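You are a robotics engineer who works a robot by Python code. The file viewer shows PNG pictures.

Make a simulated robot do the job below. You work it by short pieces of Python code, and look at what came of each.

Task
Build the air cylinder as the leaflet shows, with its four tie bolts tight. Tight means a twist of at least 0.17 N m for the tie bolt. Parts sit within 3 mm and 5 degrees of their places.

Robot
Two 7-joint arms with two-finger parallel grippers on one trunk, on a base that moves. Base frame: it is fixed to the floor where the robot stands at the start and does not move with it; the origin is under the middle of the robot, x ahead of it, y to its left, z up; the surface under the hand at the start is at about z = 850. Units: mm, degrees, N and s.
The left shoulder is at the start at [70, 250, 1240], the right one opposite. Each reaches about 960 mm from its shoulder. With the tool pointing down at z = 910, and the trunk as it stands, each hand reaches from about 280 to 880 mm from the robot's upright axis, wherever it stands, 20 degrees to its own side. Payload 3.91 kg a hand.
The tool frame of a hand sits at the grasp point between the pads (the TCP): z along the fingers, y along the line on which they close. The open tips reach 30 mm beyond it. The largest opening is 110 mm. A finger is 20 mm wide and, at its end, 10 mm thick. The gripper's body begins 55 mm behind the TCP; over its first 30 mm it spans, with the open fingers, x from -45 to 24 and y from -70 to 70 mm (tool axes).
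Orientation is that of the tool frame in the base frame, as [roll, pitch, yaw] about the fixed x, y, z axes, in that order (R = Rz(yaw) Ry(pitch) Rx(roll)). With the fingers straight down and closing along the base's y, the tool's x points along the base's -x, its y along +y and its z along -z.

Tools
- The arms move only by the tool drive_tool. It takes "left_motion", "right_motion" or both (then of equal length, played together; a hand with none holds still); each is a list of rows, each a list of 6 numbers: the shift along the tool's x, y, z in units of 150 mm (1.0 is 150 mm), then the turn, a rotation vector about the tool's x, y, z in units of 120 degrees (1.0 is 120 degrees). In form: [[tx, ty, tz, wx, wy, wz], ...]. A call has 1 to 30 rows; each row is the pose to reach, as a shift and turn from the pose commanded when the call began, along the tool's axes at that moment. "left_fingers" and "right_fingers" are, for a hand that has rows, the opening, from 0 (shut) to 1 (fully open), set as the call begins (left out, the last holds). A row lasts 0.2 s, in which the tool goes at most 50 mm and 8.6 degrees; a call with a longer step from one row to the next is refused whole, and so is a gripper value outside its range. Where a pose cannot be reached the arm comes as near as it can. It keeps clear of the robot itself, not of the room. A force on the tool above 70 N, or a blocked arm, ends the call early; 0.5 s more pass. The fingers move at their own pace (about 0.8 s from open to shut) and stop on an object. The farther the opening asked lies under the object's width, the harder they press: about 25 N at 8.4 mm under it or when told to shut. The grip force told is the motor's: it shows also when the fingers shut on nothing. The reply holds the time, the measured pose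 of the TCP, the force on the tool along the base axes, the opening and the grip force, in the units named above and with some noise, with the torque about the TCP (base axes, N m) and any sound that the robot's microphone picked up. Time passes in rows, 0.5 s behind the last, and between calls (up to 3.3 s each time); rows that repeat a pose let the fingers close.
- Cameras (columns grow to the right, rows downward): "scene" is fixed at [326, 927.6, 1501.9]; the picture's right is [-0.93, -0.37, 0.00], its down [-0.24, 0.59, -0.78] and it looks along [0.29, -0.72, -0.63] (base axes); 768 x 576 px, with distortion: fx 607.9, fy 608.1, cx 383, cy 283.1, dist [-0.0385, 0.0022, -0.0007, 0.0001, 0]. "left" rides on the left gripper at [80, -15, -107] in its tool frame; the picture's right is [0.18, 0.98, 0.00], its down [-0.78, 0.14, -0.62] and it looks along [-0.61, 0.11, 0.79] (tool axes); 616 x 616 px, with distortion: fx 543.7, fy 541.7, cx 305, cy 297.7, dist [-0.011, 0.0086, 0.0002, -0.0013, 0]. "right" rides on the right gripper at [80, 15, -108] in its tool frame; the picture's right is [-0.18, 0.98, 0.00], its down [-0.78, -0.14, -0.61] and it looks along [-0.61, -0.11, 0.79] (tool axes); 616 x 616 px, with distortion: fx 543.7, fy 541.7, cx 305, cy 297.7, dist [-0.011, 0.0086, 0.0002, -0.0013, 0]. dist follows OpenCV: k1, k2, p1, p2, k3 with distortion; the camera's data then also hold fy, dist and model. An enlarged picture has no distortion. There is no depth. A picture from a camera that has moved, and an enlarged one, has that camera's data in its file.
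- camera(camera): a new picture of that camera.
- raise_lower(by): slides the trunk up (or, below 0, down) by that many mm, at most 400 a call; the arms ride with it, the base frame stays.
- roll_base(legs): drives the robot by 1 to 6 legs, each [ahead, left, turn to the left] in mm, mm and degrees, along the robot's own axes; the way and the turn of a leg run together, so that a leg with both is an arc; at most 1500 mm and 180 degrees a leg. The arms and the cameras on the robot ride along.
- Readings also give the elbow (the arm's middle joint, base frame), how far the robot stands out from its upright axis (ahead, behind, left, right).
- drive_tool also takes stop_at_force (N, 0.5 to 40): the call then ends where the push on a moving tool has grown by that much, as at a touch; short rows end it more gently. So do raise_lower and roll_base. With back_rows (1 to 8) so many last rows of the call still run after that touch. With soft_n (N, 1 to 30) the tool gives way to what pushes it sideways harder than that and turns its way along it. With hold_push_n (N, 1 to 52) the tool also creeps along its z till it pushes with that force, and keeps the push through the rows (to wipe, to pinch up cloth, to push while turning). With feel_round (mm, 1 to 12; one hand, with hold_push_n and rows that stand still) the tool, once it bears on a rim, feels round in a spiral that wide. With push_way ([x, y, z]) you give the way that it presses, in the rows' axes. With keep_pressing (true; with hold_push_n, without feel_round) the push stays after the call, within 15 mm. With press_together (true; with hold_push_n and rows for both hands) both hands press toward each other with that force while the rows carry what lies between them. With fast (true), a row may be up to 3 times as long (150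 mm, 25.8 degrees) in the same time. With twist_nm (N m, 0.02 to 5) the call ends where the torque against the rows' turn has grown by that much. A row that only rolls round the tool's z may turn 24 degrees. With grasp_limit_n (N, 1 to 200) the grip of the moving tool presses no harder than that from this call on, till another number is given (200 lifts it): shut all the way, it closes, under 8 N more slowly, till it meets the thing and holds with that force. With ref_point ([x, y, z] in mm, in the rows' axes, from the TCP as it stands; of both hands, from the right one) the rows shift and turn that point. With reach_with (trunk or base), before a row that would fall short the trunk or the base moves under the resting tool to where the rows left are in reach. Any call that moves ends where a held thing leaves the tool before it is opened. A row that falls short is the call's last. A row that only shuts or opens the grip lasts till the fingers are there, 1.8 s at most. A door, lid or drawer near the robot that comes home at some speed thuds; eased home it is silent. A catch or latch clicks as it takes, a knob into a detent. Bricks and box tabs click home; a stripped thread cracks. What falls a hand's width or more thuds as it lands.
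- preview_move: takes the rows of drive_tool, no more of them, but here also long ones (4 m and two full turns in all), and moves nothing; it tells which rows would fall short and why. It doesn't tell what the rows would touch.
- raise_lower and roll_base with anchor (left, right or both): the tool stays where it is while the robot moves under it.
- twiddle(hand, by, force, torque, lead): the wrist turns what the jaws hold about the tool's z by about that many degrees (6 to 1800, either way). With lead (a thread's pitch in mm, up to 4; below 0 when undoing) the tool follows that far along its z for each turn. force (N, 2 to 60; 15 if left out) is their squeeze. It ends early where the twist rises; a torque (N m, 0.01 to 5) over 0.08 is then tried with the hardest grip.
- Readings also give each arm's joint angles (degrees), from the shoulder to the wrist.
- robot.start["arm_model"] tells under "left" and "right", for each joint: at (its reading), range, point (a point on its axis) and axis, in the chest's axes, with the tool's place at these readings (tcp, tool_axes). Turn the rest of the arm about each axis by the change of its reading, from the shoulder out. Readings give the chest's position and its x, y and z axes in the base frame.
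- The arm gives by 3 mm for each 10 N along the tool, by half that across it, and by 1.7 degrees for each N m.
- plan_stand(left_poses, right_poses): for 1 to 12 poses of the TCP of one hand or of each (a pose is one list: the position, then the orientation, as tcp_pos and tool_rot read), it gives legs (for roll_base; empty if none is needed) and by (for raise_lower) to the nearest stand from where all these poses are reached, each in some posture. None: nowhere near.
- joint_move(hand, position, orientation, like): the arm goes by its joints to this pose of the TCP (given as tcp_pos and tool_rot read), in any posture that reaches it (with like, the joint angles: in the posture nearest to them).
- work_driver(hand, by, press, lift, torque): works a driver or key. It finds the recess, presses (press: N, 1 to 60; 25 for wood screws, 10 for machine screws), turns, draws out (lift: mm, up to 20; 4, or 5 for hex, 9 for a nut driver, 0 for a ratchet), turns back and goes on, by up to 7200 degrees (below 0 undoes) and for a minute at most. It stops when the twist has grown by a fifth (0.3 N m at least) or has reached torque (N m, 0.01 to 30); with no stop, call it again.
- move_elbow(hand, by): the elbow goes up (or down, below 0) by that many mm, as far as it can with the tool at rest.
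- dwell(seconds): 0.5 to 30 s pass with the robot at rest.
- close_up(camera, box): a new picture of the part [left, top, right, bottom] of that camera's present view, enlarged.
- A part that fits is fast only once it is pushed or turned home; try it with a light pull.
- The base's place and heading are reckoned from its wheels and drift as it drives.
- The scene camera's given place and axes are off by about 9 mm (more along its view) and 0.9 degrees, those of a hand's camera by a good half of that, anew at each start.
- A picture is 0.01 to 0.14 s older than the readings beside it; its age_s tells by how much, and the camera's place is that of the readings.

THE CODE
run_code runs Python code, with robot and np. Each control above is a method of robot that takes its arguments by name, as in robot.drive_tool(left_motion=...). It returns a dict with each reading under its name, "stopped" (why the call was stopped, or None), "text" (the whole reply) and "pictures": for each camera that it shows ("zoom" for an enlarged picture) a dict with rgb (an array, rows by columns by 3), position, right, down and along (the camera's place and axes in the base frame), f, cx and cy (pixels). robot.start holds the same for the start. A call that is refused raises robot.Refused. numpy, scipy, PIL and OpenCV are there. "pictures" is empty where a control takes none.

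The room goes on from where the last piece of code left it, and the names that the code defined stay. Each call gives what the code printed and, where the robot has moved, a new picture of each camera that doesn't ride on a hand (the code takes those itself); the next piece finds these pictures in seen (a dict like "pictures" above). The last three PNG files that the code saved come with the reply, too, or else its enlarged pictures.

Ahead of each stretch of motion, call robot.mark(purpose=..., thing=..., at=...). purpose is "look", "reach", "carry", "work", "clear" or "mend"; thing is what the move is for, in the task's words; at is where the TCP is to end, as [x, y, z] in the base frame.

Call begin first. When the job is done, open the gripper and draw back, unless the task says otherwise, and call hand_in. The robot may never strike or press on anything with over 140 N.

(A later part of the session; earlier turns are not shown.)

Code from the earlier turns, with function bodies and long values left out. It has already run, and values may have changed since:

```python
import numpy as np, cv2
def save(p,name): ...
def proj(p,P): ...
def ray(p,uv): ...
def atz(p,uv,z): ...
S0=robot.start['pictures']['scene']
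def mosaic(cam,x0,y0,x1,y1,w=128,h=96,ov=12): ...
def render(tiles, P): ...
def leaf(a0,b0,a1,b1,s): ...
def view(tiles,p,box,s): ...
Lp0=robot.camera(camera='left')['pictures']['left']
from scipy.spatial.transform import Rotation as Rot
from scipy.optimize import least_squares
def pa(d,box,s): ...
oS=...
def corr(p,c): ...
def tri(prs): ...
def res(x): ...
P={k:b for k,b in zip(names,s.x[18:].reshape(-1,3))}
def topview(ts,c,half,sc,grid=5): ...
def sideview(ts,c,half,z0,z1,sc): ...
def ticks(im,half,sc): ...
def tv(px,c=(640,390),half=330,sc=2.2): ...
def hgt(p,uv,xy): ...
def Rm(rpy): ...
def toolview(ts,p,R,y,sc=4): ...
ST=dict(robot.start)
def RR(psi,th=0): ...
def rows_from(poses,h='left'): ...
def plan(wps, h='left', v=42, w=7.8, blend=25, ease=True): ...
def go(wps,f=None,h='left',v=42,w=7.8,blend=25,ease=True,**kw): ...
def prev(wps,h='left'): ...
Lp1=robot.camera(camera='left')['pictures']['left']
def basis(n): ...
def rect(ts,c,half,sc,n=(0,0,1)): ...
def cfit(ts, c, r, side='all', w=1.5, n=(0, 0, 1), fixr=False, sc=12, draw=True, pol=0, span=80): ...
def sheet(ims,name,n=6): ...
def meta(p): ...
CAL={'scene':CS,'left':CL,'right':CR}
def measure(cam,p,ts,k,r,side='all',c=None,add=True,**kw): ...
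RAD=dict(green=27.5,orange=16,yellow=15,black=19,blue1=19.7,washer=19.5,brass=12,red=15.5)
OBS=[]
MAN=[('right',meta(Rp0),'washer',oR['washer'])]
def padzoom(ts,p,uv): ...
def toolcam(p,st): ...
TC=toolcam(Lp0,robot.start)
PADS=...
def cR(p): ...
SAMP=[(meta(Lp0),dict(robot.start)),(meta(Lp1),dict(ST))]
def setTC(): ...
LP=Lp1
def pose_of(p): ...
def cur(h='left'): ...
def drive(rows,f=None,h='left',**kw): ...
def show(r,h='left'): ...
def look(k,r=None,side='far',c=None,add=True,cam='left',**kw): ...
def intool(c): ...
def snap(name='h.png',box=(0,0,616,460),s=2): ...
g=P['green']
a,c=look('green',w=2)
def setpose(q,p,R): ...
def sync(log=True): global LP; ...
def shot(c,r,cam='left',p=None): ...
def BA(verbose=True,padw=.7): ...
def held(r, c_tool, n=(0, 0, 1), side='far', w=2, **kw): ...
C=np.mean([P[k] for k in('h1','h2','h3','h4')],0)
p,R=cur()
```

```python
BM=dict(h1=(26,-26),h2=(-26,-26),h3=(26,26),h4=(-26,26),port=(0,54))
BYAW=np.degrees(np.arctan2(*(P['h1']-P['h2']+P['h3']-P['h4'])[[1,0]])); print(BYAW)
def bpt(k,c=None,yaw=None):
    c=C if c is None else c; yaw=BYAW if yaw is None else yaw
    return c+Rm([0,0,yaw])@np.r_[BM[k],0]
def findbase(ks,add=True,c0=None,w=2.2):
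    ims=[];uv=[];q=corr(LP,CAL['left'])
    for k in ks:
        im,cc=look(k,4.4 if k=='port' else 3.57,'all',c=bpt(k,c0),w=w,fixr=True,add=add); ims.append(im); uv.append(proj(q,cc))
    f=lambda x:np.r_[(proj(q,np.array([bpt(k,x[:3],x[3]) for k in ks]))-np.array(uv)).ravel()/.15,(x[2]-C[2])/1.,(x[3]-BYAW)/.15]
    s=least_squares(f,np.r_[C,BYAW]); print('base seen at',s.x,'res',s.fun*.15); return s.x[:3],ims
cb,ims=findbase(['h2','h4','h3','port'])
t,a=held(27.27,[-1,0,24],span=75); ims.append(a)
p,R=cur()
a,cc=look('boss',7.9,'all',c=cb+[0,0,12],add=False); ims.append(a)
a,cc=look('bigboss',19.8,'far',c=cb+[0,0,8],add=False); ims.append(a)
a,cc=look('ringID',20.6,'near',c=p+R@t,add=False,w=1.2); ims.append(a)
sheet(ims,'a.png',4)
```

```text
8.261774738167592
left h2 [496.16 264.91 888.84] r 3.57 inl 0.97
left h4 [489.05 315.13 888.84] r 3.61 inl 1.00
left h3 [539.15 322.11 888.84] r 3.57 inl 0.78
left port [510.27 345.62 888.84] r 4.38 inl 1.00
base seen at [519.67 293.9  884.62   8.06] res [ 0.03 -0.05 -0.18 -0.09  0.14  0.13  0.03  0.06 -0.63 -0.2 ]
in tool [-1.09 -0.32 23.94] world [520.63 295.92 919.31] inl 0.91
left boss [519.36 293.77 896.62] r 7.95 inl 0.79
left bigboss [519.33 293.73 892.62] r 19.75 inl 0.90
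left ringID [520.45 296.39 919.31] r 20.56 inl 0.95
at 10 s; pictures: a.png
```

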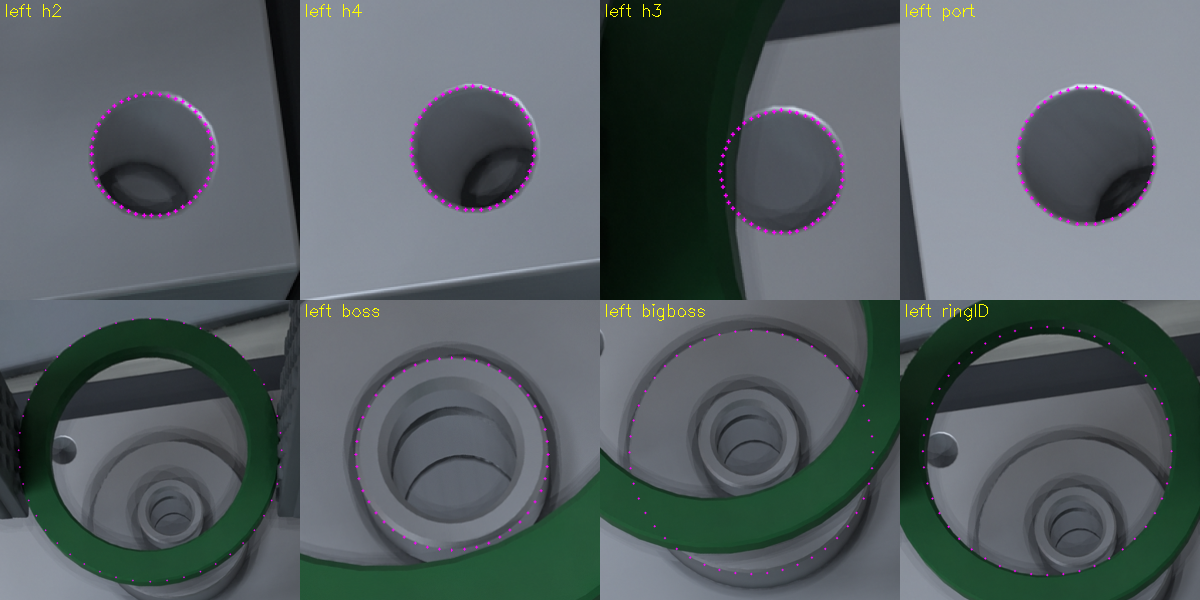

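```python
def rel(ds,R=None):
    # rows from base-frame shifts, orientation kept
    p,Rc_=cur(); return rows_from([(p+np.array(d,float),Rc_ if R is None else R) for d in ds])
dx,dy=-1.05,-2.3
drive(rel([[dx,dy,-5],[dx,dy,-10],[dx,dy,-15],[dx,dy,-20],[dx,dy,-24],[dx,dy,-27.5]]),stop_at_force=5)
cb,ims=findbase(['h2','h4','port'],c0=np.r_[cb[:2],886]); t,a=held(27.27,[-1,0,24],span=75); snap()
```

```text
t 11.2 stop None | pos [519.3, 293.1, 917.0] F [0.5, -0.2, 0.3] T [0.0, -0.09, 0.04] open 52.6 grip 13.8 q [-60.7, 141.5, 27.2, 112.0, 99.4, -42.6, 56.6]
   pose [519.28 293.76 916.64] [-179.95    0.04 -180.  ] cam-reading [-0.05  1.32 -0.71]
left h2 [497.35 264.44 886.  ] r 3.63 inl 0.96
left h4 [490.11 315.49 886.  ] r 3.67 inl 1.00
left port [511.69 346.46 886.  ] r 4.44 inl 1.00
base seen at [519.97 293.71 884.71   8.08] res [ 0.03 -0.01 -0.17 -0.05  0.16  0.08 -0.62 -0.19]
in tool [-0.87 -0.4  23.49] world [520.16 293.34 893.16] inl 0.89
at 11 s; pictures: scene, h.png
```

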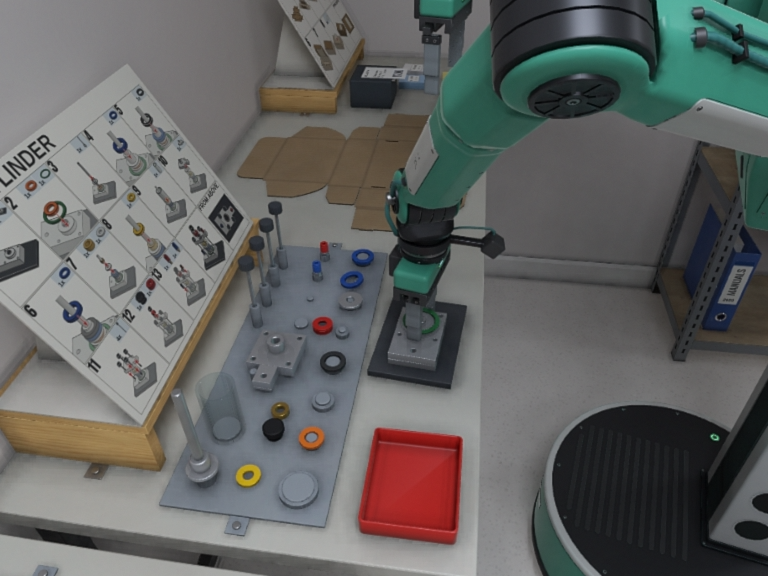

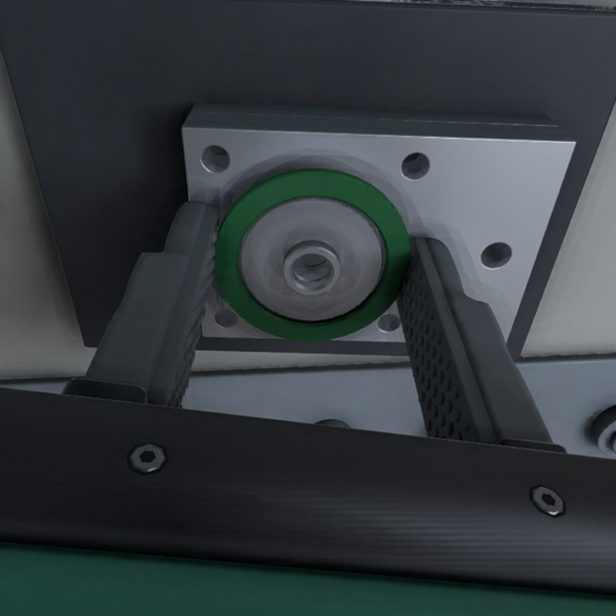

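```python
p,R=cur()
robot.mark(purpose='clear',thing='green gasket ring',at=list(p+[0,0,30]))
drive(rel([[0,0,-1],[0,0,-1],[0,0,8],[0,0,30]]),f=62)
cb,ims=findbase(['h2','h4','port'],c0=np.r_[cb[:2],885]); a,cc=look('greenseat',27.27,'far',c=cb+[0,0,3],add=False,w=2); snap('a.png')
o=P['orange']
robot.mark(purpose='reach',thing='orange ring',at=[o[0],o[1],891])
go([([o[0]-10,o[1]-40,945],RR(180)),([o[0],o[1],918],RR(180))],f=46)
t,a=held(16.05,intool(o),span=80,w=2.5); look('orange',w=2.5); snap()
```

```text
t 12.4 stop None | pos [519.6, 292.8, 947.7] F [0.6, 1.2, 0.5] T [-0.01, 0.04, 0.0] open 62.5 grip 0.0 q [-57.0, 140.2, 28.0, 113.2, 102.3, -45.7, 54.6]
   pose [520.02 292.79 948.  ] [-179.85    0.09  179.98] cam-reading [ 0.84 -0.03  0.59]
left h2 [498.28 263.99 885.  ] r 3.64 inl 0.97
left h4 [490.99 315.6  885.  ] r 3.71 inl 0.99
left port [512.82 346.88 885.  ] r 4.50 inl 1.00
base seen at [520.32 293.39 885.21   8.06] res [ 0.01  0.   -0.17 -0.05  0.17  0.07 -0.54 -0.21]
left greenseat [519.71 292.81 888.21] r 26.90 inl 1.00
t 14.2 stop None | pos [585.7, 519.5, 916.2] F [0.2, 0.4, 0.6] T [-0.02, -0.01, 0.02] open 45.6 grip 0.0 q [-62.1, 125.7, 24.4, 86.2, 113.5, -50.8, 14.1]
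   pose [585.53 520.04 916.46] [179.94   0.06 179.86] cam-reading [-0.34  1.09  0.52]
in tool [-3.25 -1.02 49.81] world [588.83 519.06 866.66] inl 1.00
left orange [588.   518.93 868.32] r 15.85 inl 0.99
at 14 s; pictures: scene, a.png, h.png
```

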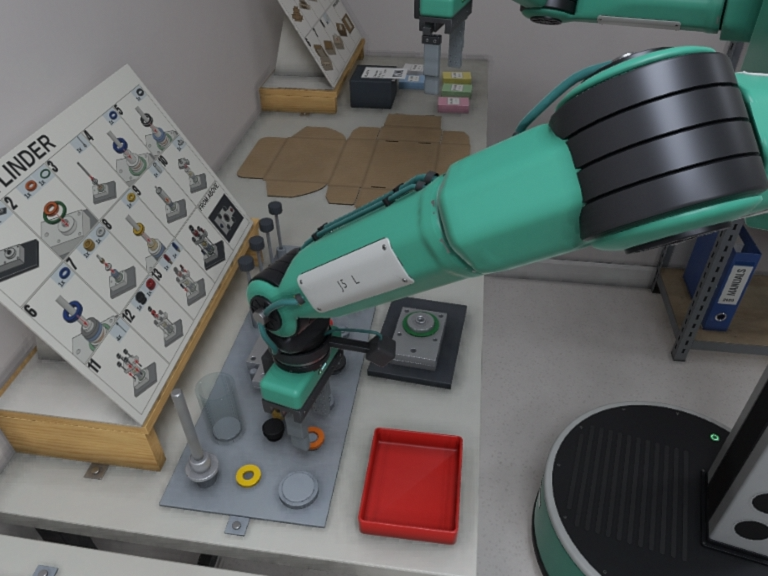

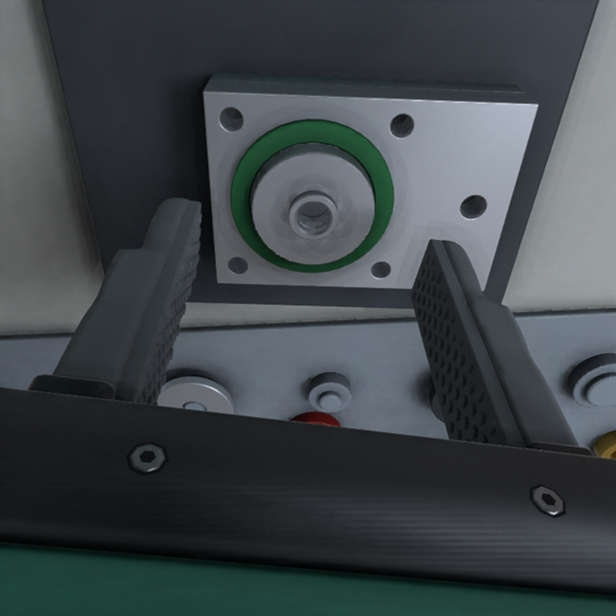

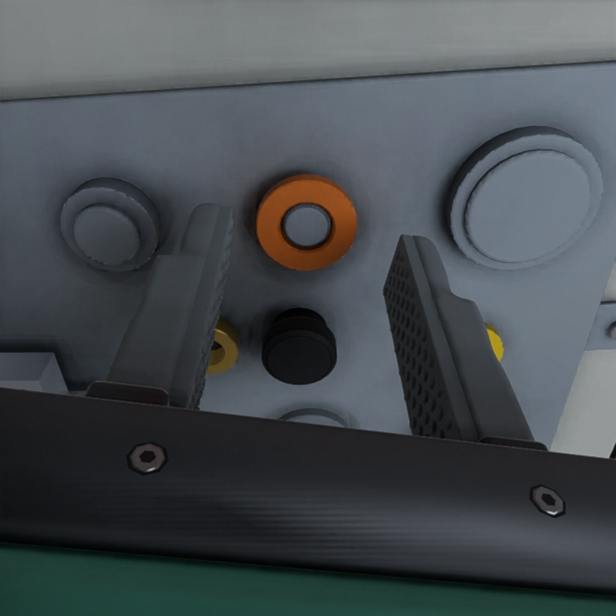

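```python
RAD.update(green=26.9,orange=15.9,yellow=14.9,black=18.6,blue1=19.4,washer=19.1,brass=11.9,red=15.3)
t,a=held(RAD['orange'],intool(o),span=80,w=2.5)
p,R=cur(); d=R@(t-[0,0,24.3])
drive(rel([d*[1,1,.45],d*[1,1,.85],d]))
t,a=held(RAD['orange'],[0,0,24.3],span=75)
```

```text
in tool [-2.59 -1.14 48.51] world [588.17 518.94 867.95] inl 0.96
t 15.0 stop None | pos [588.2, 518.4, 892.6] F [-0.1, -0.3, 0.1] T [-0.02, -0.01, -0.02] open 45.6 grip 0.0 q [-66.1, 126.9, 25.4, 84.2, 114.0, -48.7, 13.7]
   pose [588.04 518.53 893.03] [179.93  -0.02 179.93] cam-reading [-0.32  0.26  0.86]
in tool [ 0.45  0.1  25.17] world [587.58 518.66 867.86] inl 0.99
at 15 s; pictures: scene, 161_zoom.png, 164_zoom.png
```

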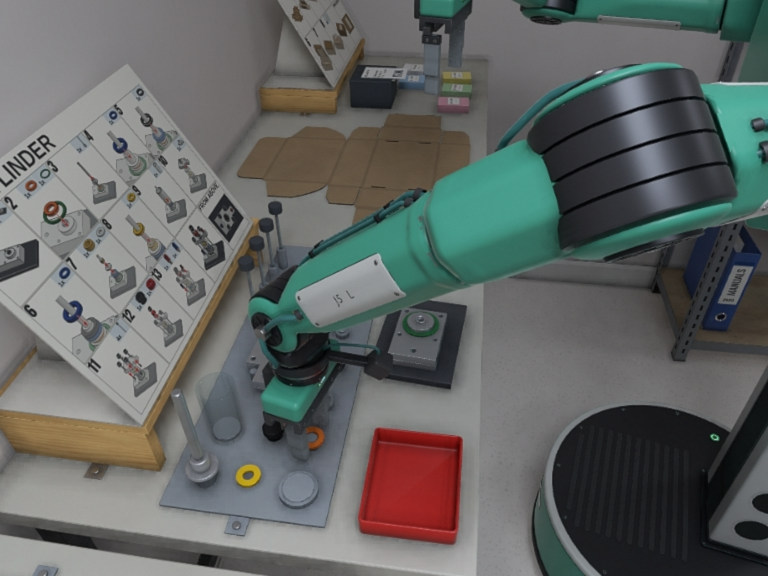

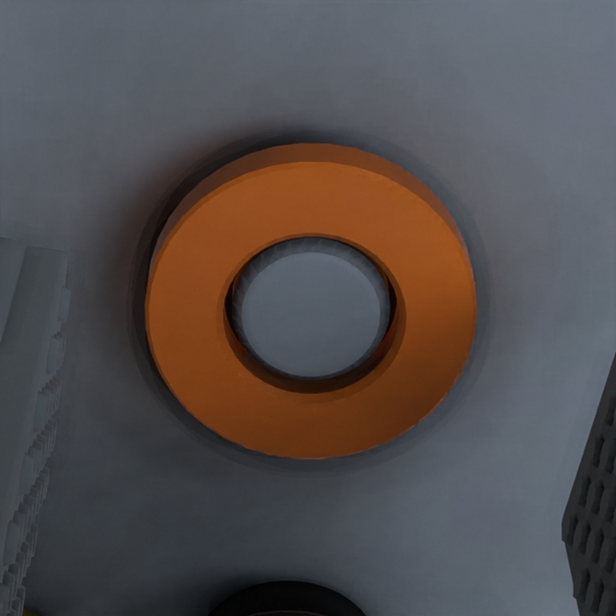

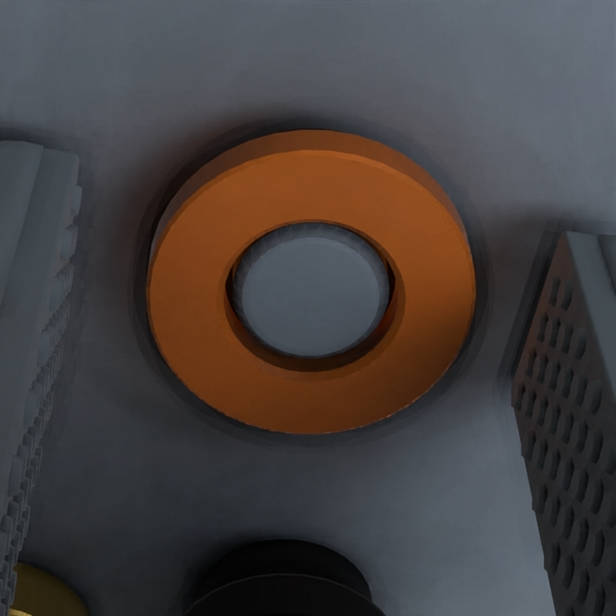

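```python
drive(rel([[0,0,-.6]]*2),f=0,grasp_limit_n=15)
C=np.array([519.9,293.8,885.5]); BYAW=8.07
p,R=cur()
robot.mark(purpose='carry',thing='orange ring',at=[C[0],C[1],924])
go([(p+[0,0,42],RR(180)),([C[0]+5,C[1]+50,950],RR(180)),([C[0],C[1],942],RR(180))],blend=20)
cb,ims=findbase(['h2','h4','port']); t,a=held(RAD['orange'],[0,0,24.6],span=70); ims.append(a)
p,R=cur(); a,cc=look('ringID',8.4,'near',c=p+R@t,add=False,w=1.2); ims.append(a)
sheet(ims,'a.png'); snap()
```

```text
t 16.4 stop None | pos [587.9, 518.7, 892.1] F [0.5, -0.8, 0.2] T [-0.01, -0.02, 0.03] open 30.2 grip 14.9 q [-65.3, 127.5, 24.0, 84.1, 115.8, -48.3, 12.8]
   pose [587.14 519.43 892.36] [-179.85   -0.17  179.95] cam-reading [-1.51  1.47  0.52]
t 18.5 stop None | pos [521.4, 293.8, 938.9] F [0.6, 0.7, 0.0] T [-0.02, 0.0, 0.0] open 30.2 grip 14.9 q [-58.3, 140.6, 28.1, 112.5, 101.4, -45.3, 55.1]
   pose [522.   294.37 939.84] [179.82   0.1  179.98] cam-reading [1.2  1.14 1.88]
left h2 [497.83 264.52 885.5 ] r 3.65 inl 0.97
left h4 [490.57 316.05 885.5 ] r 3.71 inl 0.99
left port [512.39 347.32 885.5 ] r 4.49 inl 1.00
base seen at [519.96 293.91 885.45   8.02] res [ 0.05 -0.02 -0.14 -0.02  0.09  0.05 -0.01 -0.05]
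in tool [ 0.05 -0.3  24.16] world [521.99 294.15 915.68] inl 0.96
left ringID [521.79 294.24 915.68] r 8.45 inl 0.85
at 18 s; pictures: scene, a.png, h.png
```

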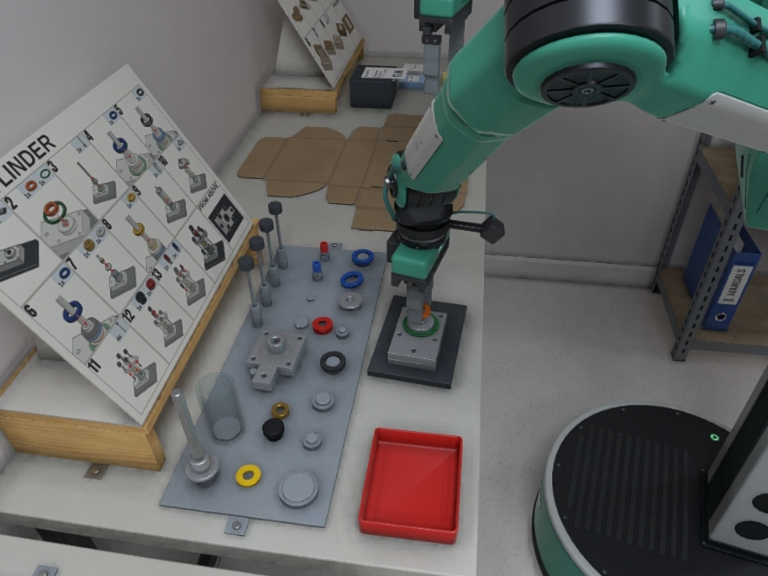

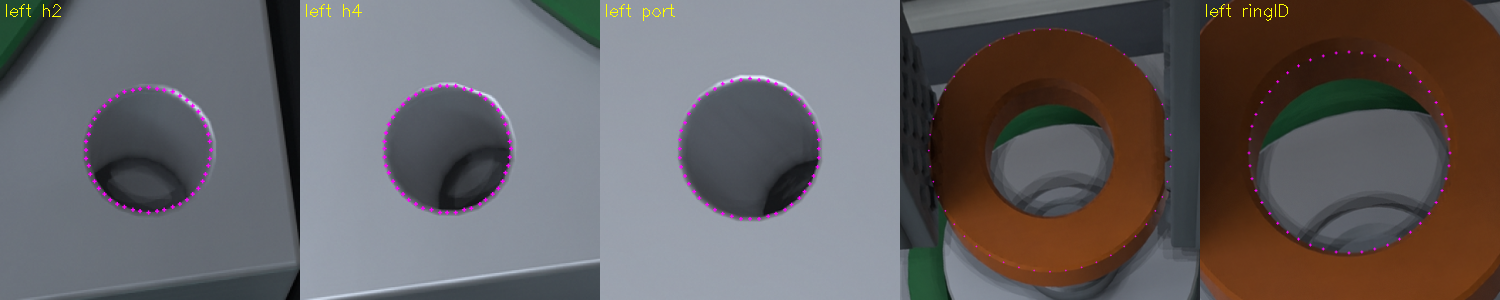

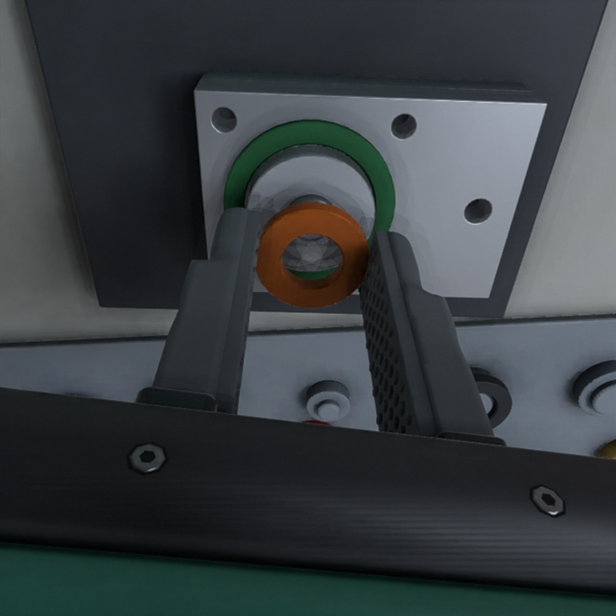

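```python
dx,dy=-2.15,-.35
drive(rel([[dx,dy,-3],[dx,dy,-7],[dx,dy,-11],[dx,dy,-14],[dx,dy,-16],[dx,dy,-17.5]]),stop_at_force=4)
cb,ims=findbase(['h2','h4','port']); t,a=held(RAD['orange'],[0,0,24.2],span=70); snap()
```

```text
t 20.3 stop stopped in row 6 (left hand): the force on the tool changed by as much as was asked; the commanded pose now lies on the row's line, as far along as the tool got | pos [520.5, 291.9, 926.0] F [-0.3, 0.7, 0.9] T [0.05, -0.01, -0.03] open 30.2 grip 14.1 q [-59.9, 141.4, 27.6, 112.2, 100.0, -43.8, 56.5]
   > stopped in row 6 (left hand): the force on the tool changed by as much as was asked; the commanded pose now lies on the row's line, as far along as the tool got
   pose [520.12 292.28 926.25] [ 179.74    0.01 -179.99] cam-reading [-0.76  0.76  0.5 ]
left h2 [498.15 263.87 885.5 ] r 3.66 inl 0.99
left h4 [490.88 315.48 885.5 ] r 3.71 inl 0.99
left port [512.74 346.81 885.5 ] r 4.50 inl 1.00
base seen at [520.19 293.27 885.69   8.02] res [ 0.05 -0.01 -0.12 -0.03  0.08  0.04  0.03 -0.05]
in tool [-4.67  0.66 29.8 ] world [524.8  293.08 896.46] inl 0.50
at 20 s; pictures: scene, h.png
```

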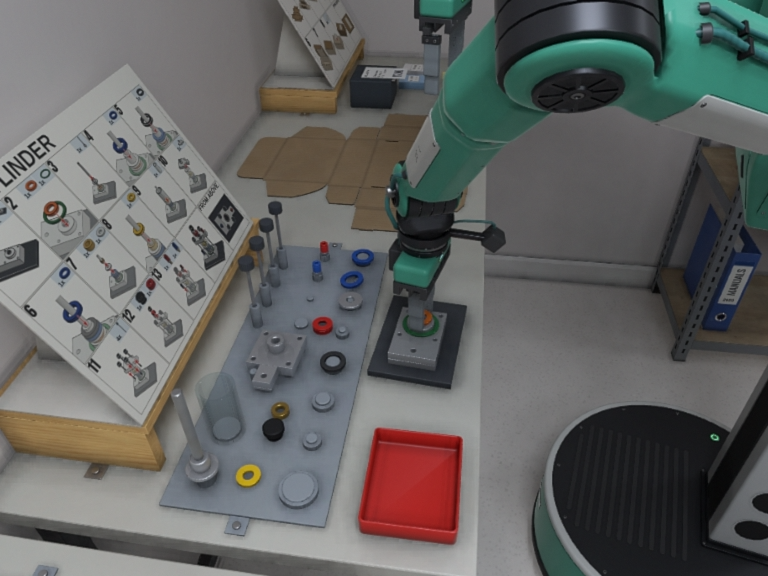

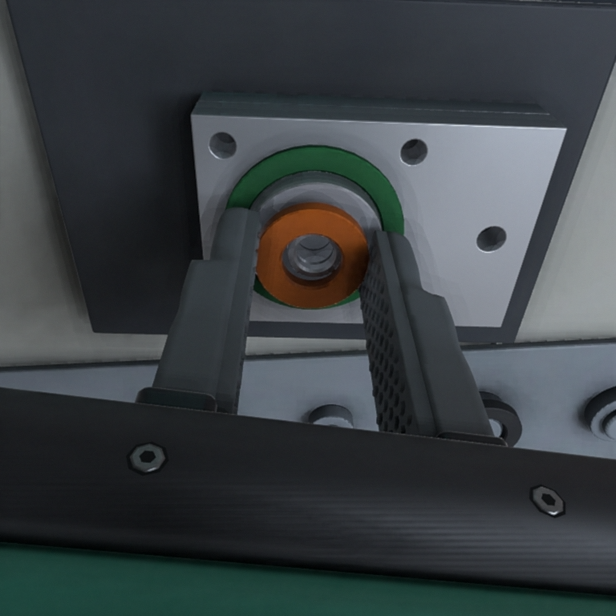

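```python
p,R=cur(); z=shot(p+R@[0,0,25],22)[0]; save(z,'a.png')
z2=shot(C+[0,0,15],25,'scene')[0]; save(z2,'b.png')
```

```text
at 20 s; pictures: a.png, b.png
```

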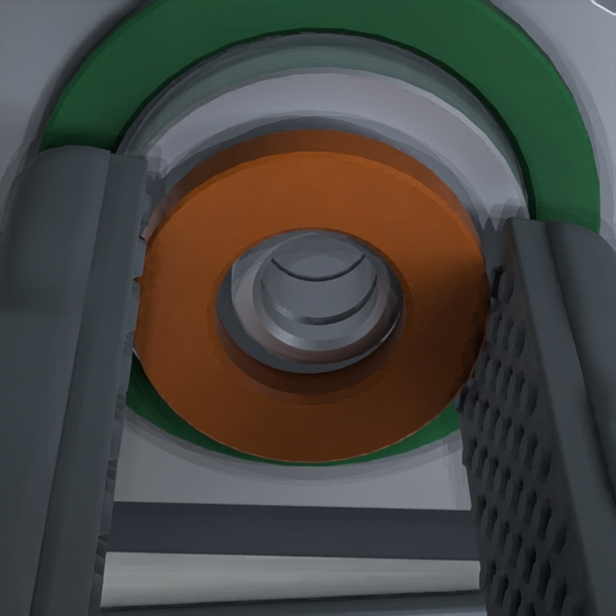

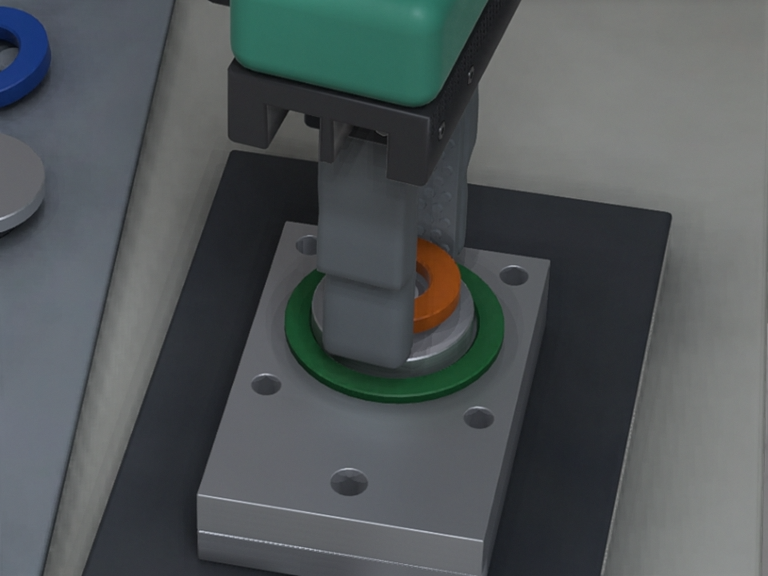

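```python
p,R=cur(); ims=[]
c0=p+R@[0,-.3,24.2]
for r_,side,w,sp in((15.9,'far',1.,60),(15.5,'near',1.,70),(8.45,'near',1.,70),(9.3,'far',.7,70)):
    a,cc=look('ring',r_,side,c=c0,add=False,w=w,span=sp,fixr=True); ims.append(a)
a,cc=look('ringbottom',15.9,'near',c=c0-[0,0,6],add=False,w=1.5,span=50,fixr=True); ims.append(a)
a,cc=look('boss',7.9,'far',c=cb+[0,0,11.5],add=False,w=1.,span=70,fixr=True); ims.append(a)
sheet(ims,'a.png',3); print(ST['left_wrist_force'])
```

```text
left ring [520.31 292.26 902.05] r 15.90 inl 0.70
left ring [519.57 292.19 902.05] r 15.50 inl 0.76
left ring [519.66 292.55 902.05] r 8.45 inl 0.71
left ring [520.29 292.25 902.05] r 9.30 inl 0.95
left ringbottom [519.91 291.05 896.05] r 15.90 inl 0.68
left boss [520.47 293.25 897.19] r 7.90 inl 0.47
[-0.3, 0.7, 0.9]
at 20 s; pictures: a.png
```

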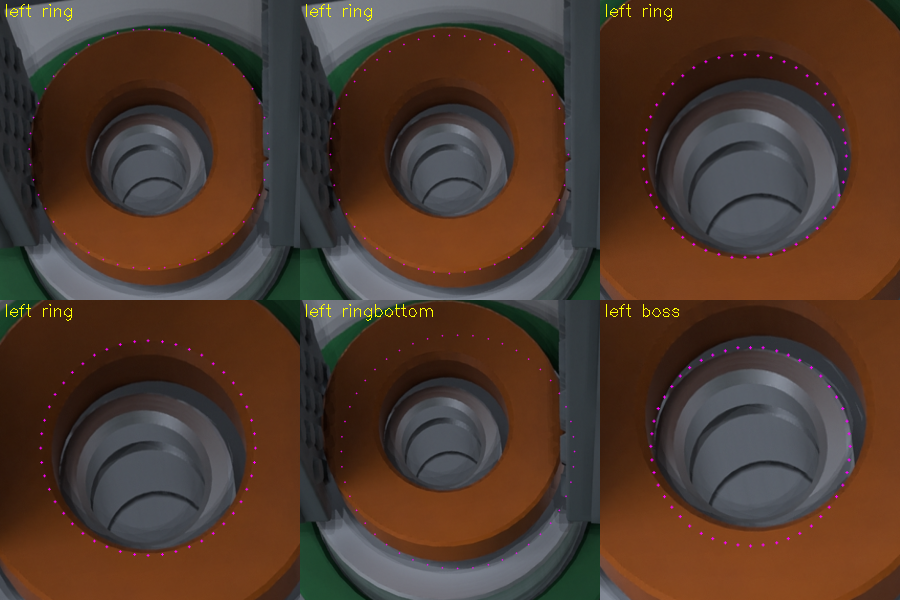

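```python
drive(rel([[0,1.0,0],[0,1.0,-1],[0,1.0,-2.2],[0,1.0,-3.5],[0,1.0,-4.5]]),stop_at_force=6)
cb,ims=findbase(['h2','h4','port']); p,R=cur(); z=shot(p+R@[0,0,25],22)[0]; save(z,'a.png'); print('tips over big boss',p[2]-30-cb[2]-8)
```

```text
t 22.0 stop stopped in row 5 (left hand): the force on the tool changed by as much as was asked; the commanded pose now lies on the row's line, as far along as the tool got | pos [519.3, 292.2, 924.0] F [0.0, 1.7, 1.5] T [-0.02, 0.01, -0.01] open 30.2 grip 14.5 q [-60.1, 141.3, 27.5, 112.3, 99.7, -43.5, 56.6]
   > stopped in row 5 (left hand): the force on the tool changed by as much as was asked; the commanded pose now lies on the row's line, as far along as the tool got
   pose [518.97 292.3  924.68] [ 179.82    0.09 -179.96] cam-reading [-0.66  0.19  1.36]
left h2 [497.76 263.   885.5 ] r 3.68 inl 1.00
left h4 [490.41 314.76 885.5 ] r 3.73 inl 1.00
left port [512.28 346.18 885.5 ] r 4.52 inl 1.00
base seen at [519.61 292.47 886.07   8.08] res [ 0.07 -0.04 -0.16 -0.02  0.1   0.06  0.09  0.01]
tips over big boss 0.6101467910702922
at 22 s; pictures: scene, a.png
```

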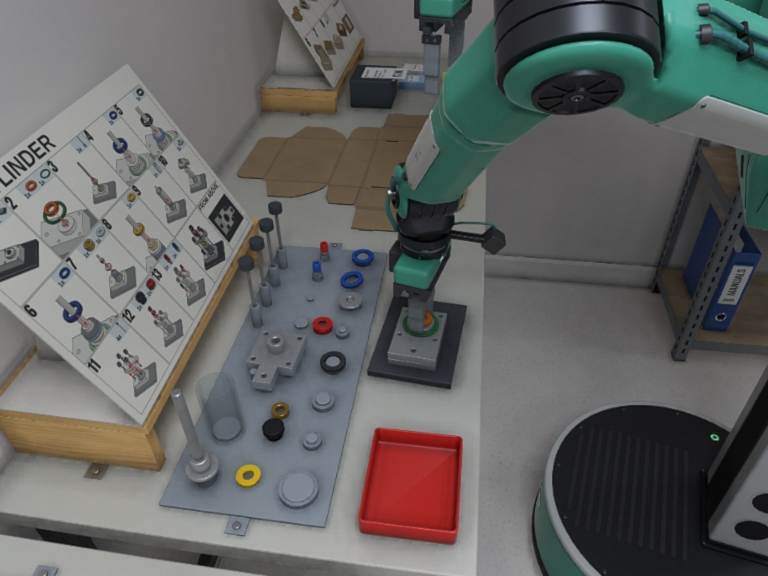

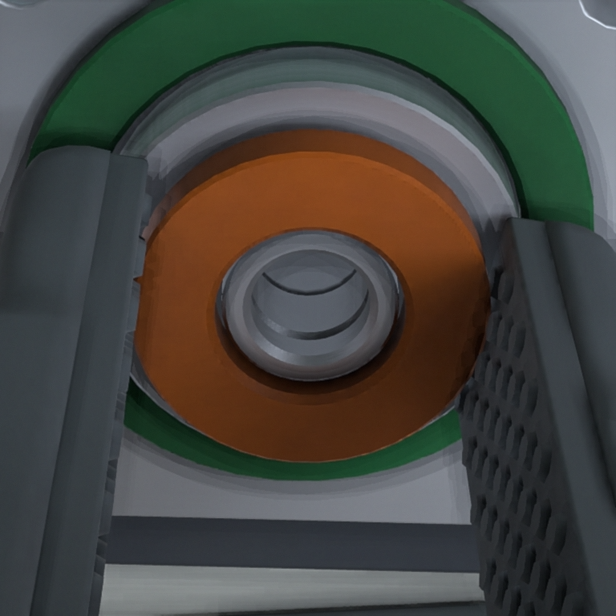

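```python
p,R=cur()
robot.mark(purpose='clear',thing='orange ring',at=list(p+[0,0,35]))
drive(rel([[0,0,0],[0,0,8],[0,0,35]]),f=42)
cb,ims=findbase(['h2','h4','port']); a,cc=look('orangeseat',15.9,'far',c=cb+[0,0,14],add=False,w=1.5); snap('a.png')
s=BA(['green','orange','yellow','h4','mc2','black','blue1','blue2','tubeb'])
Sc=corr(S0,CAL['scene'])
fl=tri([(Sc,np.array([150,330])+np.array([313,811])/6),(corr(Lp0,CAL['left']),np.array([0,110])+np.array([1530,1216])/4.5),(corr(Lp1,CAL['left']),np.array([944,1072])/3)]); print('flange',fl,hgt(Sc,oS['rod'],fl))
P['flange']=fl
```

```text
t 23.3 stop None | pos [519.1, 293.2, 959.6] F [0.2, 0.6, 0.1] T [-0.01, 0.0, -0.02] open 42.6 grip 0.0 q [-55.9, 139.8, 28.3, 113.8, 102.7, -46.9, 54.5]
   pose [518.73 293.57 959.69] [ 179.81    0.1  -179.96] cam-reading [-0.75  0.74  0.18]
left h2 [498.42 264.37 885.5 ] r 3.66 inl 0.95
left h4 [491.07 316.25 885.5 ] r 3.73 inl 0.99
left port [513.   347.76 885.5 ] r 4.52 inl 1.00
base seen at [520.13 293.87 886.64   8.07] res [ 0.07 -0.01 -0.13 -0.04  0.06  0.06  0.17  0.  ]
left orangeseat [517.12 293.1  900.64] r 19.04 inl 1.00
left [-1.97  0.04  3.29 -0.05 -0.19  0.22] sd [0.41 0.48 1.11 0.14 0.13 0.08] pad [ 1.09  9.77 29.72] rms 0.33 max 1.47 cam in tool [  77.82  -16.37 -104.73]
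black [618.3  389.45 868.53] [0.95 0.53 1.44]
blue1 [676.86 142.07 868.1 ] [1.18 1.87 1.58]
blue2 [671.12 202.94 863.17] [1.22 1.84 1.76]
green [571.59 587.01 865.1 ] [0.86 0.48 1.43]
h4 [490.37 315.47 886.27] [0.64 0.33 1.19]
mc2 [523.91 616.29 853.29] [0.8  0.56 1.46]
orange [587.49 518.99 867.73] [0.86 0.42 1.39]
tubeb [700.83 540.93 857.32] [1.47 0.6  1.75]
yellow [637.42 592.03 859.44] [1.   0.53 1.37]
flange [683.32 613.24 882.16] [ 683.86  613.87 1014.88]
at 23 s; pictures: scene, a.png
```

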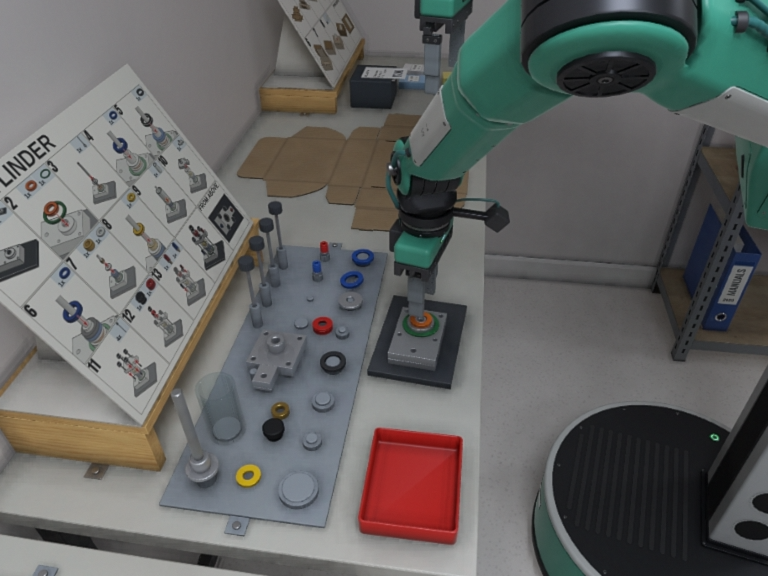

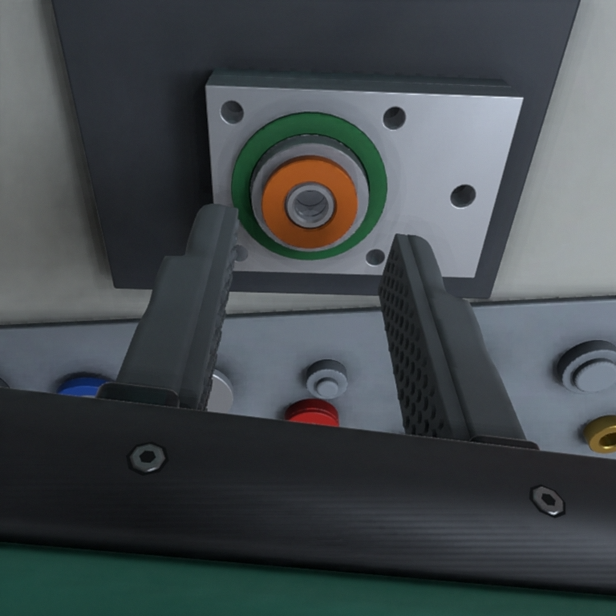

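```python
robot.mark(purpose='reach',thing='piston rod',at=[683.5,613.4,980])
go([([560,480,1005],RR(180)),([625,613.4,1000],RR(180)),([683.5,613.4,980],RR(180))],f=40,blend=30)
ims=[]
a,cc=look('flange',19.2,'far',w=3,add=False); ims.append(a); print(intool(cc))
a,cc=look('flange',18.7,'near',c=cc,w=1.,add=False); ims.append(a); print(intool(cc))
sheet(ims,'a.png'); snap()
```

```text
t 26.7 stop None | pos [677.4, 611.1, 984.2] F [0.4, 0.4, -0.9] T [-0.02, -0.01, 0.0] open 39.5 grip 0.1 q [-65.4, 145.2, 0.5, 54.1, 162.9, -57.4, -22.8]
   > left hand out of reach, approached as far as the arm can: row 11 (row 11: joint 1, 2, 5 at its end (1 is at the shoulder); short by 6.0 mm and 0.0 degrees)
   pose [677.1  611.21 984.56] [ 179.89   -0.08 -180.  ] cam-reading [-0.6   0.22  0.72]
left flange [683.75 612.54 882.16] r 19.48 inl 0.70
[ -6.79   1.13 102.39]
left flange [684.24 612.56 882.16] r 19.46 inl 0.64
[ -7.29   1.15 102.39]
at 27 s; pictures: scene, a.png, h.png
```

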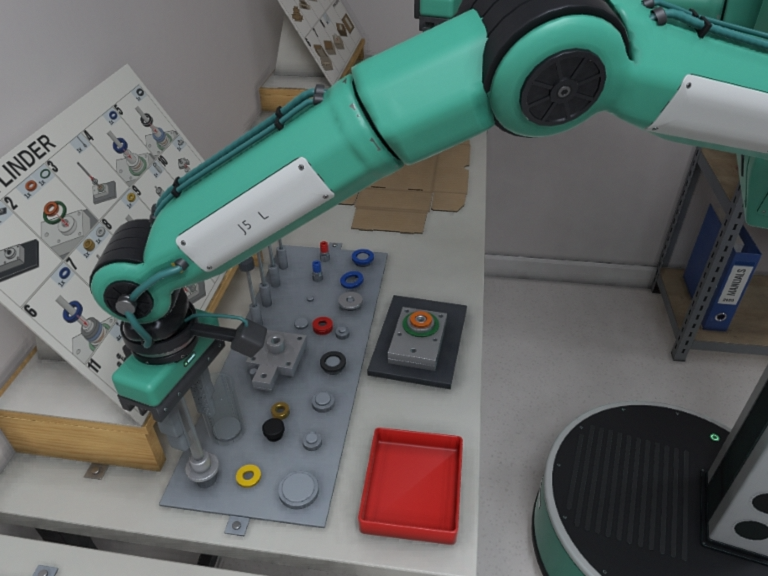

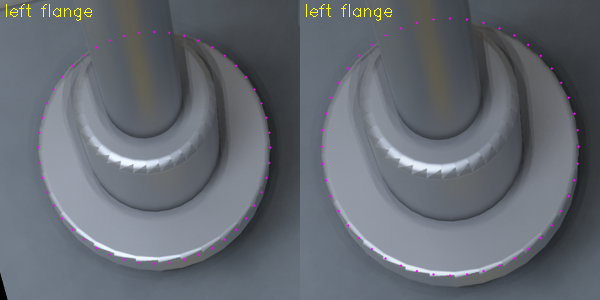

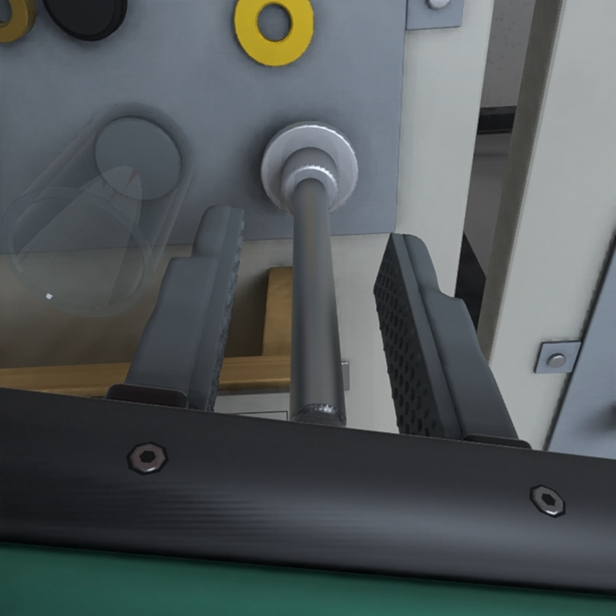

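```python
AM=robot.start['arm_model']['left']; q0=np.array(AM['at']); AP=np.array(AM['point']); AA=np.array(AM['axis']); AA/=np.linalg.norm(AA,axis=1)[:,None]; RG=np.array(AM['range'])
def fk(q):
    R=np.eye(3);t=np.zeros(3);pts=[]
    for i in range(7):
        pts.append(R@AP[i]+t); Ri=Rot.from_rotvec(AA[i]*np.radians(q[i]-q0[i])).as_matrix(); t=R@(AP[i]-Ri@AP[i])+t; R=R@Ri
    ch=np.array(ST['chest position']); return R@np.array(AM['tcp'])+t+ch,R@np.array(AM['tool_axes']).T,np.array(pts)+ch
def ik(p,R,qs,fix=None):
    def f(q):
        a,B,pts=fk(q); r=[a-p,np.degrees(Rot.from_matrix(B@R.T).as_rotvec())*3,(q-qs)*1e-3]
        if fix is not None: r.append([(q[fix[0]]-fix[1])*3])
        return np.concatenate(r)
    s=least_squares(f,qs); return s.x,np.abs(s.fun[:6]).max()
q=np.array(ST['left_joint angles']); print(fk(q)[0],fk(q)[2][3],ST['left_elbow'])
p,R,_=fk(q)
for q1 in range(-80,101,15):
    q,e=ik(p,R,q,(0,q1)); print(q.round(0),'%.1f'%e,'elbow',fk(q)[2][3].round(0))
```

```text
[676.24 611.5  993.08] [ 379.31  478.86 1363.51] [376.3, 479.7, 1359.1]
[-80. 126.  57.  54. 110. -74.  -4.] 0.0 elbow [ 320.  564. 1278.]
[-65. 145.   0.  54. 163. -57. -23.] 0.4 elbow [ 379.  478. 1365.]
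[-59. 143.  -0.  64. 157. -49. -19.] 13.6 elbow [ 356.  491. 1393.]
[-53. 140.  -0.  72. 150. -43. -14.] 26.3 elbow [ 330.  507. 1413.]
[-48. 137.  -0.  78. 143. -39. -10.] 40.9 elbow [ 301.  525. 1425.]
[-42. 132.  -0.  84. 133. -36.  -4.] 58.8 elbow [ 263.  550. 1430.]
[ 33.  44.  -0.  79.  39. -99.  -9.] 47.2 elbow [ 248.  529. 1015.]
[  40.   40.   -0.   71.   32. -105.  -13.] 29.7 elbow [ 287.  508. 1024.]
[  47.   37.   -0.   63.   26. -109.  -17.] 13.7 elbow [ 321.  491. 1041.]
[  55.   26.   17.   54.   -0. -113.  -31.] 0.0 elbow [ 376.  432. 1056.]
[  70.    8.   61.   54.  -55. -101.  -54.] 0.0 elbow [ 446.  326. 1119.]
[ 85.   5.  92.  54. -87. -86. -59.] 0.0 elbow [ 468.  304. 1210.]
[ 100.    9.  123.   54. -120.  -69.  -55.] 0.0 elbow [ 460.  333. 1302.]
at 27 s; pictures: none, as the robot has not moved
```

```python
for z in (990,1000,1010):
    print(z); prev([([684.3,612.4,z],RR(180)),([684.3,612.4,z+40],RR(180)),([520,294,1050],RR(180)),([520,294,z+25],RR(180))])
def postures(p,R,seed=(100,50,-110,80,110,-70,0)):
    out=[]; q=np.array(seed,float)
    for q3 in range(-140,-40,15):
        q,e=ik(np.array(p,float),R,q,(2,q3)); m=np.minimum(q-RG[:,0],RG[:,1]-q).min(); out.append((m,q.copy(),e))
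    m,q,e=max(out,key=lambda o:o[0]-10*o[2]); print(np.round(p),q.round(0),'margin %.0f err %.1f'%(m,e),'elbow',fk(q)[2][3].round(0)); return q
for p_,R_ in(([677,152,890],RR(270,28)),([520,304,1080],RR(270,28)),([520,304,930],RR(270,28)),([682,208,885],RR(210,20)),([637,602,880],RR(270,28)),([701,541,955],RR(180)),([803,205,1000],RR(180)),([803,205,1130],RR(180)),([520,294,1030],RR(180))): postures(p_,R_)
```

```text
990
every row is in reach
1000
every row is in reach
1010
every row is in reach
[677 152 890] [ 76.  35. -95.  76. 106. -57. 122.] margin 50 err 0.0 elbow [ 400.  465. 1160.]
[ 520  304 1080] [ 70.  68. -65. 111. 107. -80. 130.] margin 33 err 0.0 elbow [ 229.  617. 1196.]
[520 304 930] [ 40.  62. -50. 107.  92. -74. 123.] margin 37 err 0.0 elbow [ 212.  599. 1102.]
[682 208 885] [  84.   26. -110.   59.  116.  -78.   57.] margin 37 err 0.0 elbow [ 438.  409. 1200.]
[637 602 880] [ 73.  54. -95.  37. 126. -81.  65.] margin 34 err 0.0 elbow [ 311.  564. 1168.]
[701 541 955] [  91.   50. -110.   56.  102.  -74.    4.] margin 37 err 0.0 elbow [ 343.  546. 1241.]
[ 803  205 1000] [  92.   15. -110.   42.  106.  -79.   24.] margin 36 err 0.0 elbow [ 463.  338. 1254.]
[ 803  205 1130] [ 102.   15. -110.   41.  111.  -89.   23.] margin 26 err 0.0 elbow [ 456.  335. 1322.]
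[ 520  294 1030] [ 103.   58. -110.  115.   93.  -79.   55.] margin 29 err 0.0 elbow [ 296.  580. 1289.]
at 27 s; pictures: scene
```

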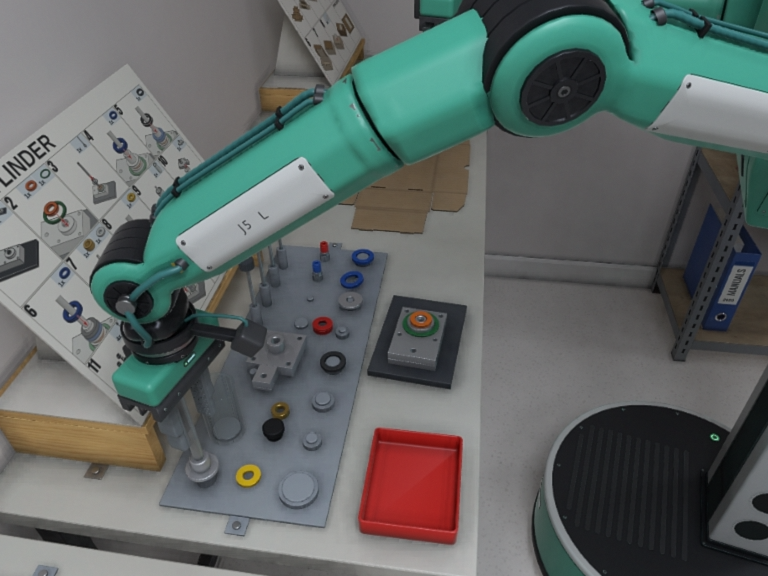

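```python
robot.mark(purpose='reach',thing='piston rod',at=[684,612.4,1003])
drive(rel([[2,.5,8],[5.5,1.1,16],[7,1.3,19]]),f=30)
ims=[]
a,cc=look('flange',19.4,'far',w=3,add=False,fixr=True); ims.append(a); print(intool(cc))
sheet(ims,'a.png'); snap()
```

```text
t 28.4 stop None | pos [684.4, 615.4, 1002.5] F [-0.1, -1.4, -0.4] T [0.02, 0.02, 0.0] open 30.5 grip 0.1 q [-64.2, 143.9, 3.7, 52.7, 158.7, -60.1, -21.1]
   pose [ 684.35  615.18 1002.4 ] [179.79   0.25 179.95] cam-reading [-0.1  -0.44 -0.19]
left flange [684.58 614.13 882.16] r 19.40 inl 0.65
[  0.29  -1.48 120.24]
at 28 s; pictures: scene, a.png, h.png
```

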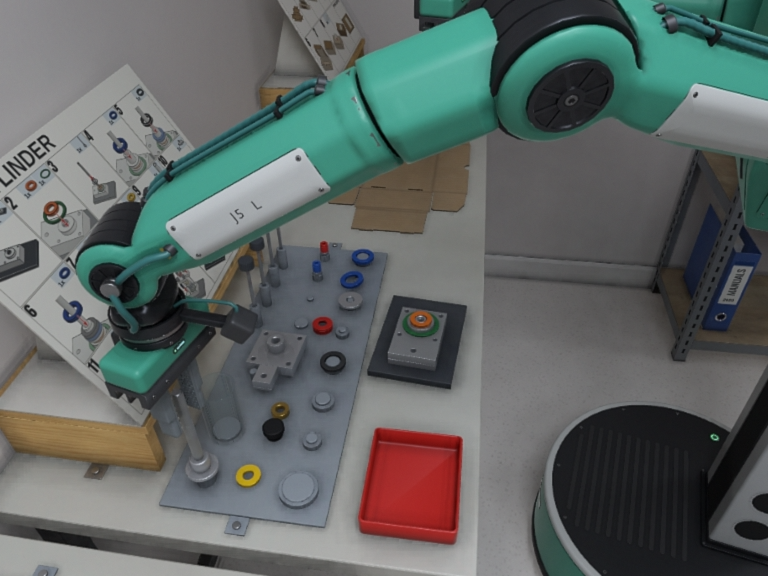

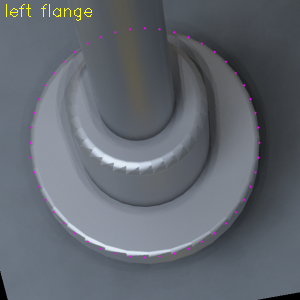

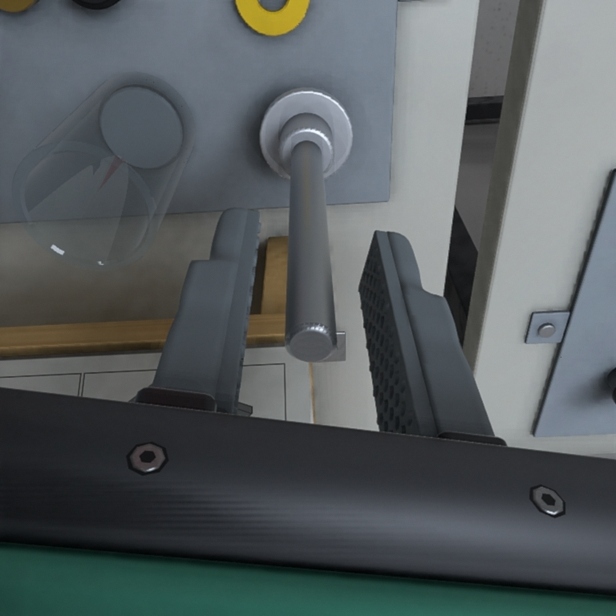

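```python
a,ct=look('rodtop',5.9,'far',c=cc+[0,0,132],w=2.5,add=False,span=85); print(intool(ct)); sheet([a],'a.png')
p,R=cur(); d=(cc+ct)/2-p; print(d)
```

```text
left rodtop [ 682.23  614.75 1014.16] r 7.11 inl 0.61
[  2.06  -0.38 -11.77]
[ -0.94  -0.73 -54.24]
at 28 s; pictures: a.png
```

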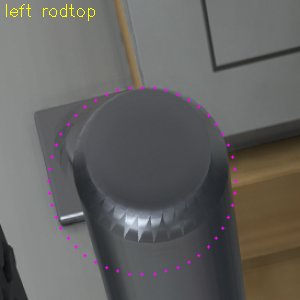

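```python
drive(rel([[0,-1.1,0]]*2),f=0,grasp_limit_n=25)
a,cc=look('flange',19.4,'far',w=3,add=False,fixr=True); tfl=intool(cc); print(tfl)
p,R=cur()
C=np.array([519.9,293.8,886.]) 
# flange top is to end 19 mm over the block; the pin is at most 24 mm long
zt=C[2]+19+tfl[2]; print(zt)
robot.mark(purpose='carry',thing='piston rod',at=[C[0],C[1],zt])
go([(p+[0,0,45],RR(180)),([610,570,1075],RR(180)),([C[0]+5,C[1]+50,1075],RR(180)),([C[0],C[1],zt+36],RR(180))],blend=18)
snap(); z2=shot(C+[0,0,40],45,'scene')[0]; save(z2,'b.png')
```

```text
t 28.9 stop None | pos [683.6, 613.5, 1003.3] F [0.7, 0.2, 1.9] T [0.02, 0.0, -0.01] open 11.1 grip 25.4 q [-64.3, 143.0, 5.7, 52.7, 156.4, -60.6, -20.0]
   pose [ 683.22  613.39 1003.31] [179.85   0.13 179.96] cam-reading [-0.76 -0.22  0.02]
left flange [683.28 613.62 882.16] r 19.40 inl 0.71
[  0.23  -0.08 121.15]
1026.1484097784023
t 31.8 stop None | pos [523.3, 293.3, 1062.3] F [0.4, 0.7, -1.2] T [-0.03, -0.02, -0.01] open 11.5 grip 25.0 q [-44.1, 137.1, 31.5, 114.5, 113.2, -58.3, 48.0]
   pose [ 523.21  292.66 1062.  ] [-179.98   -0.21  179.96] cam-reading [-0.18 -1.29 -0.61]
at 32 s; pictures: scene, h.png, b.png
```

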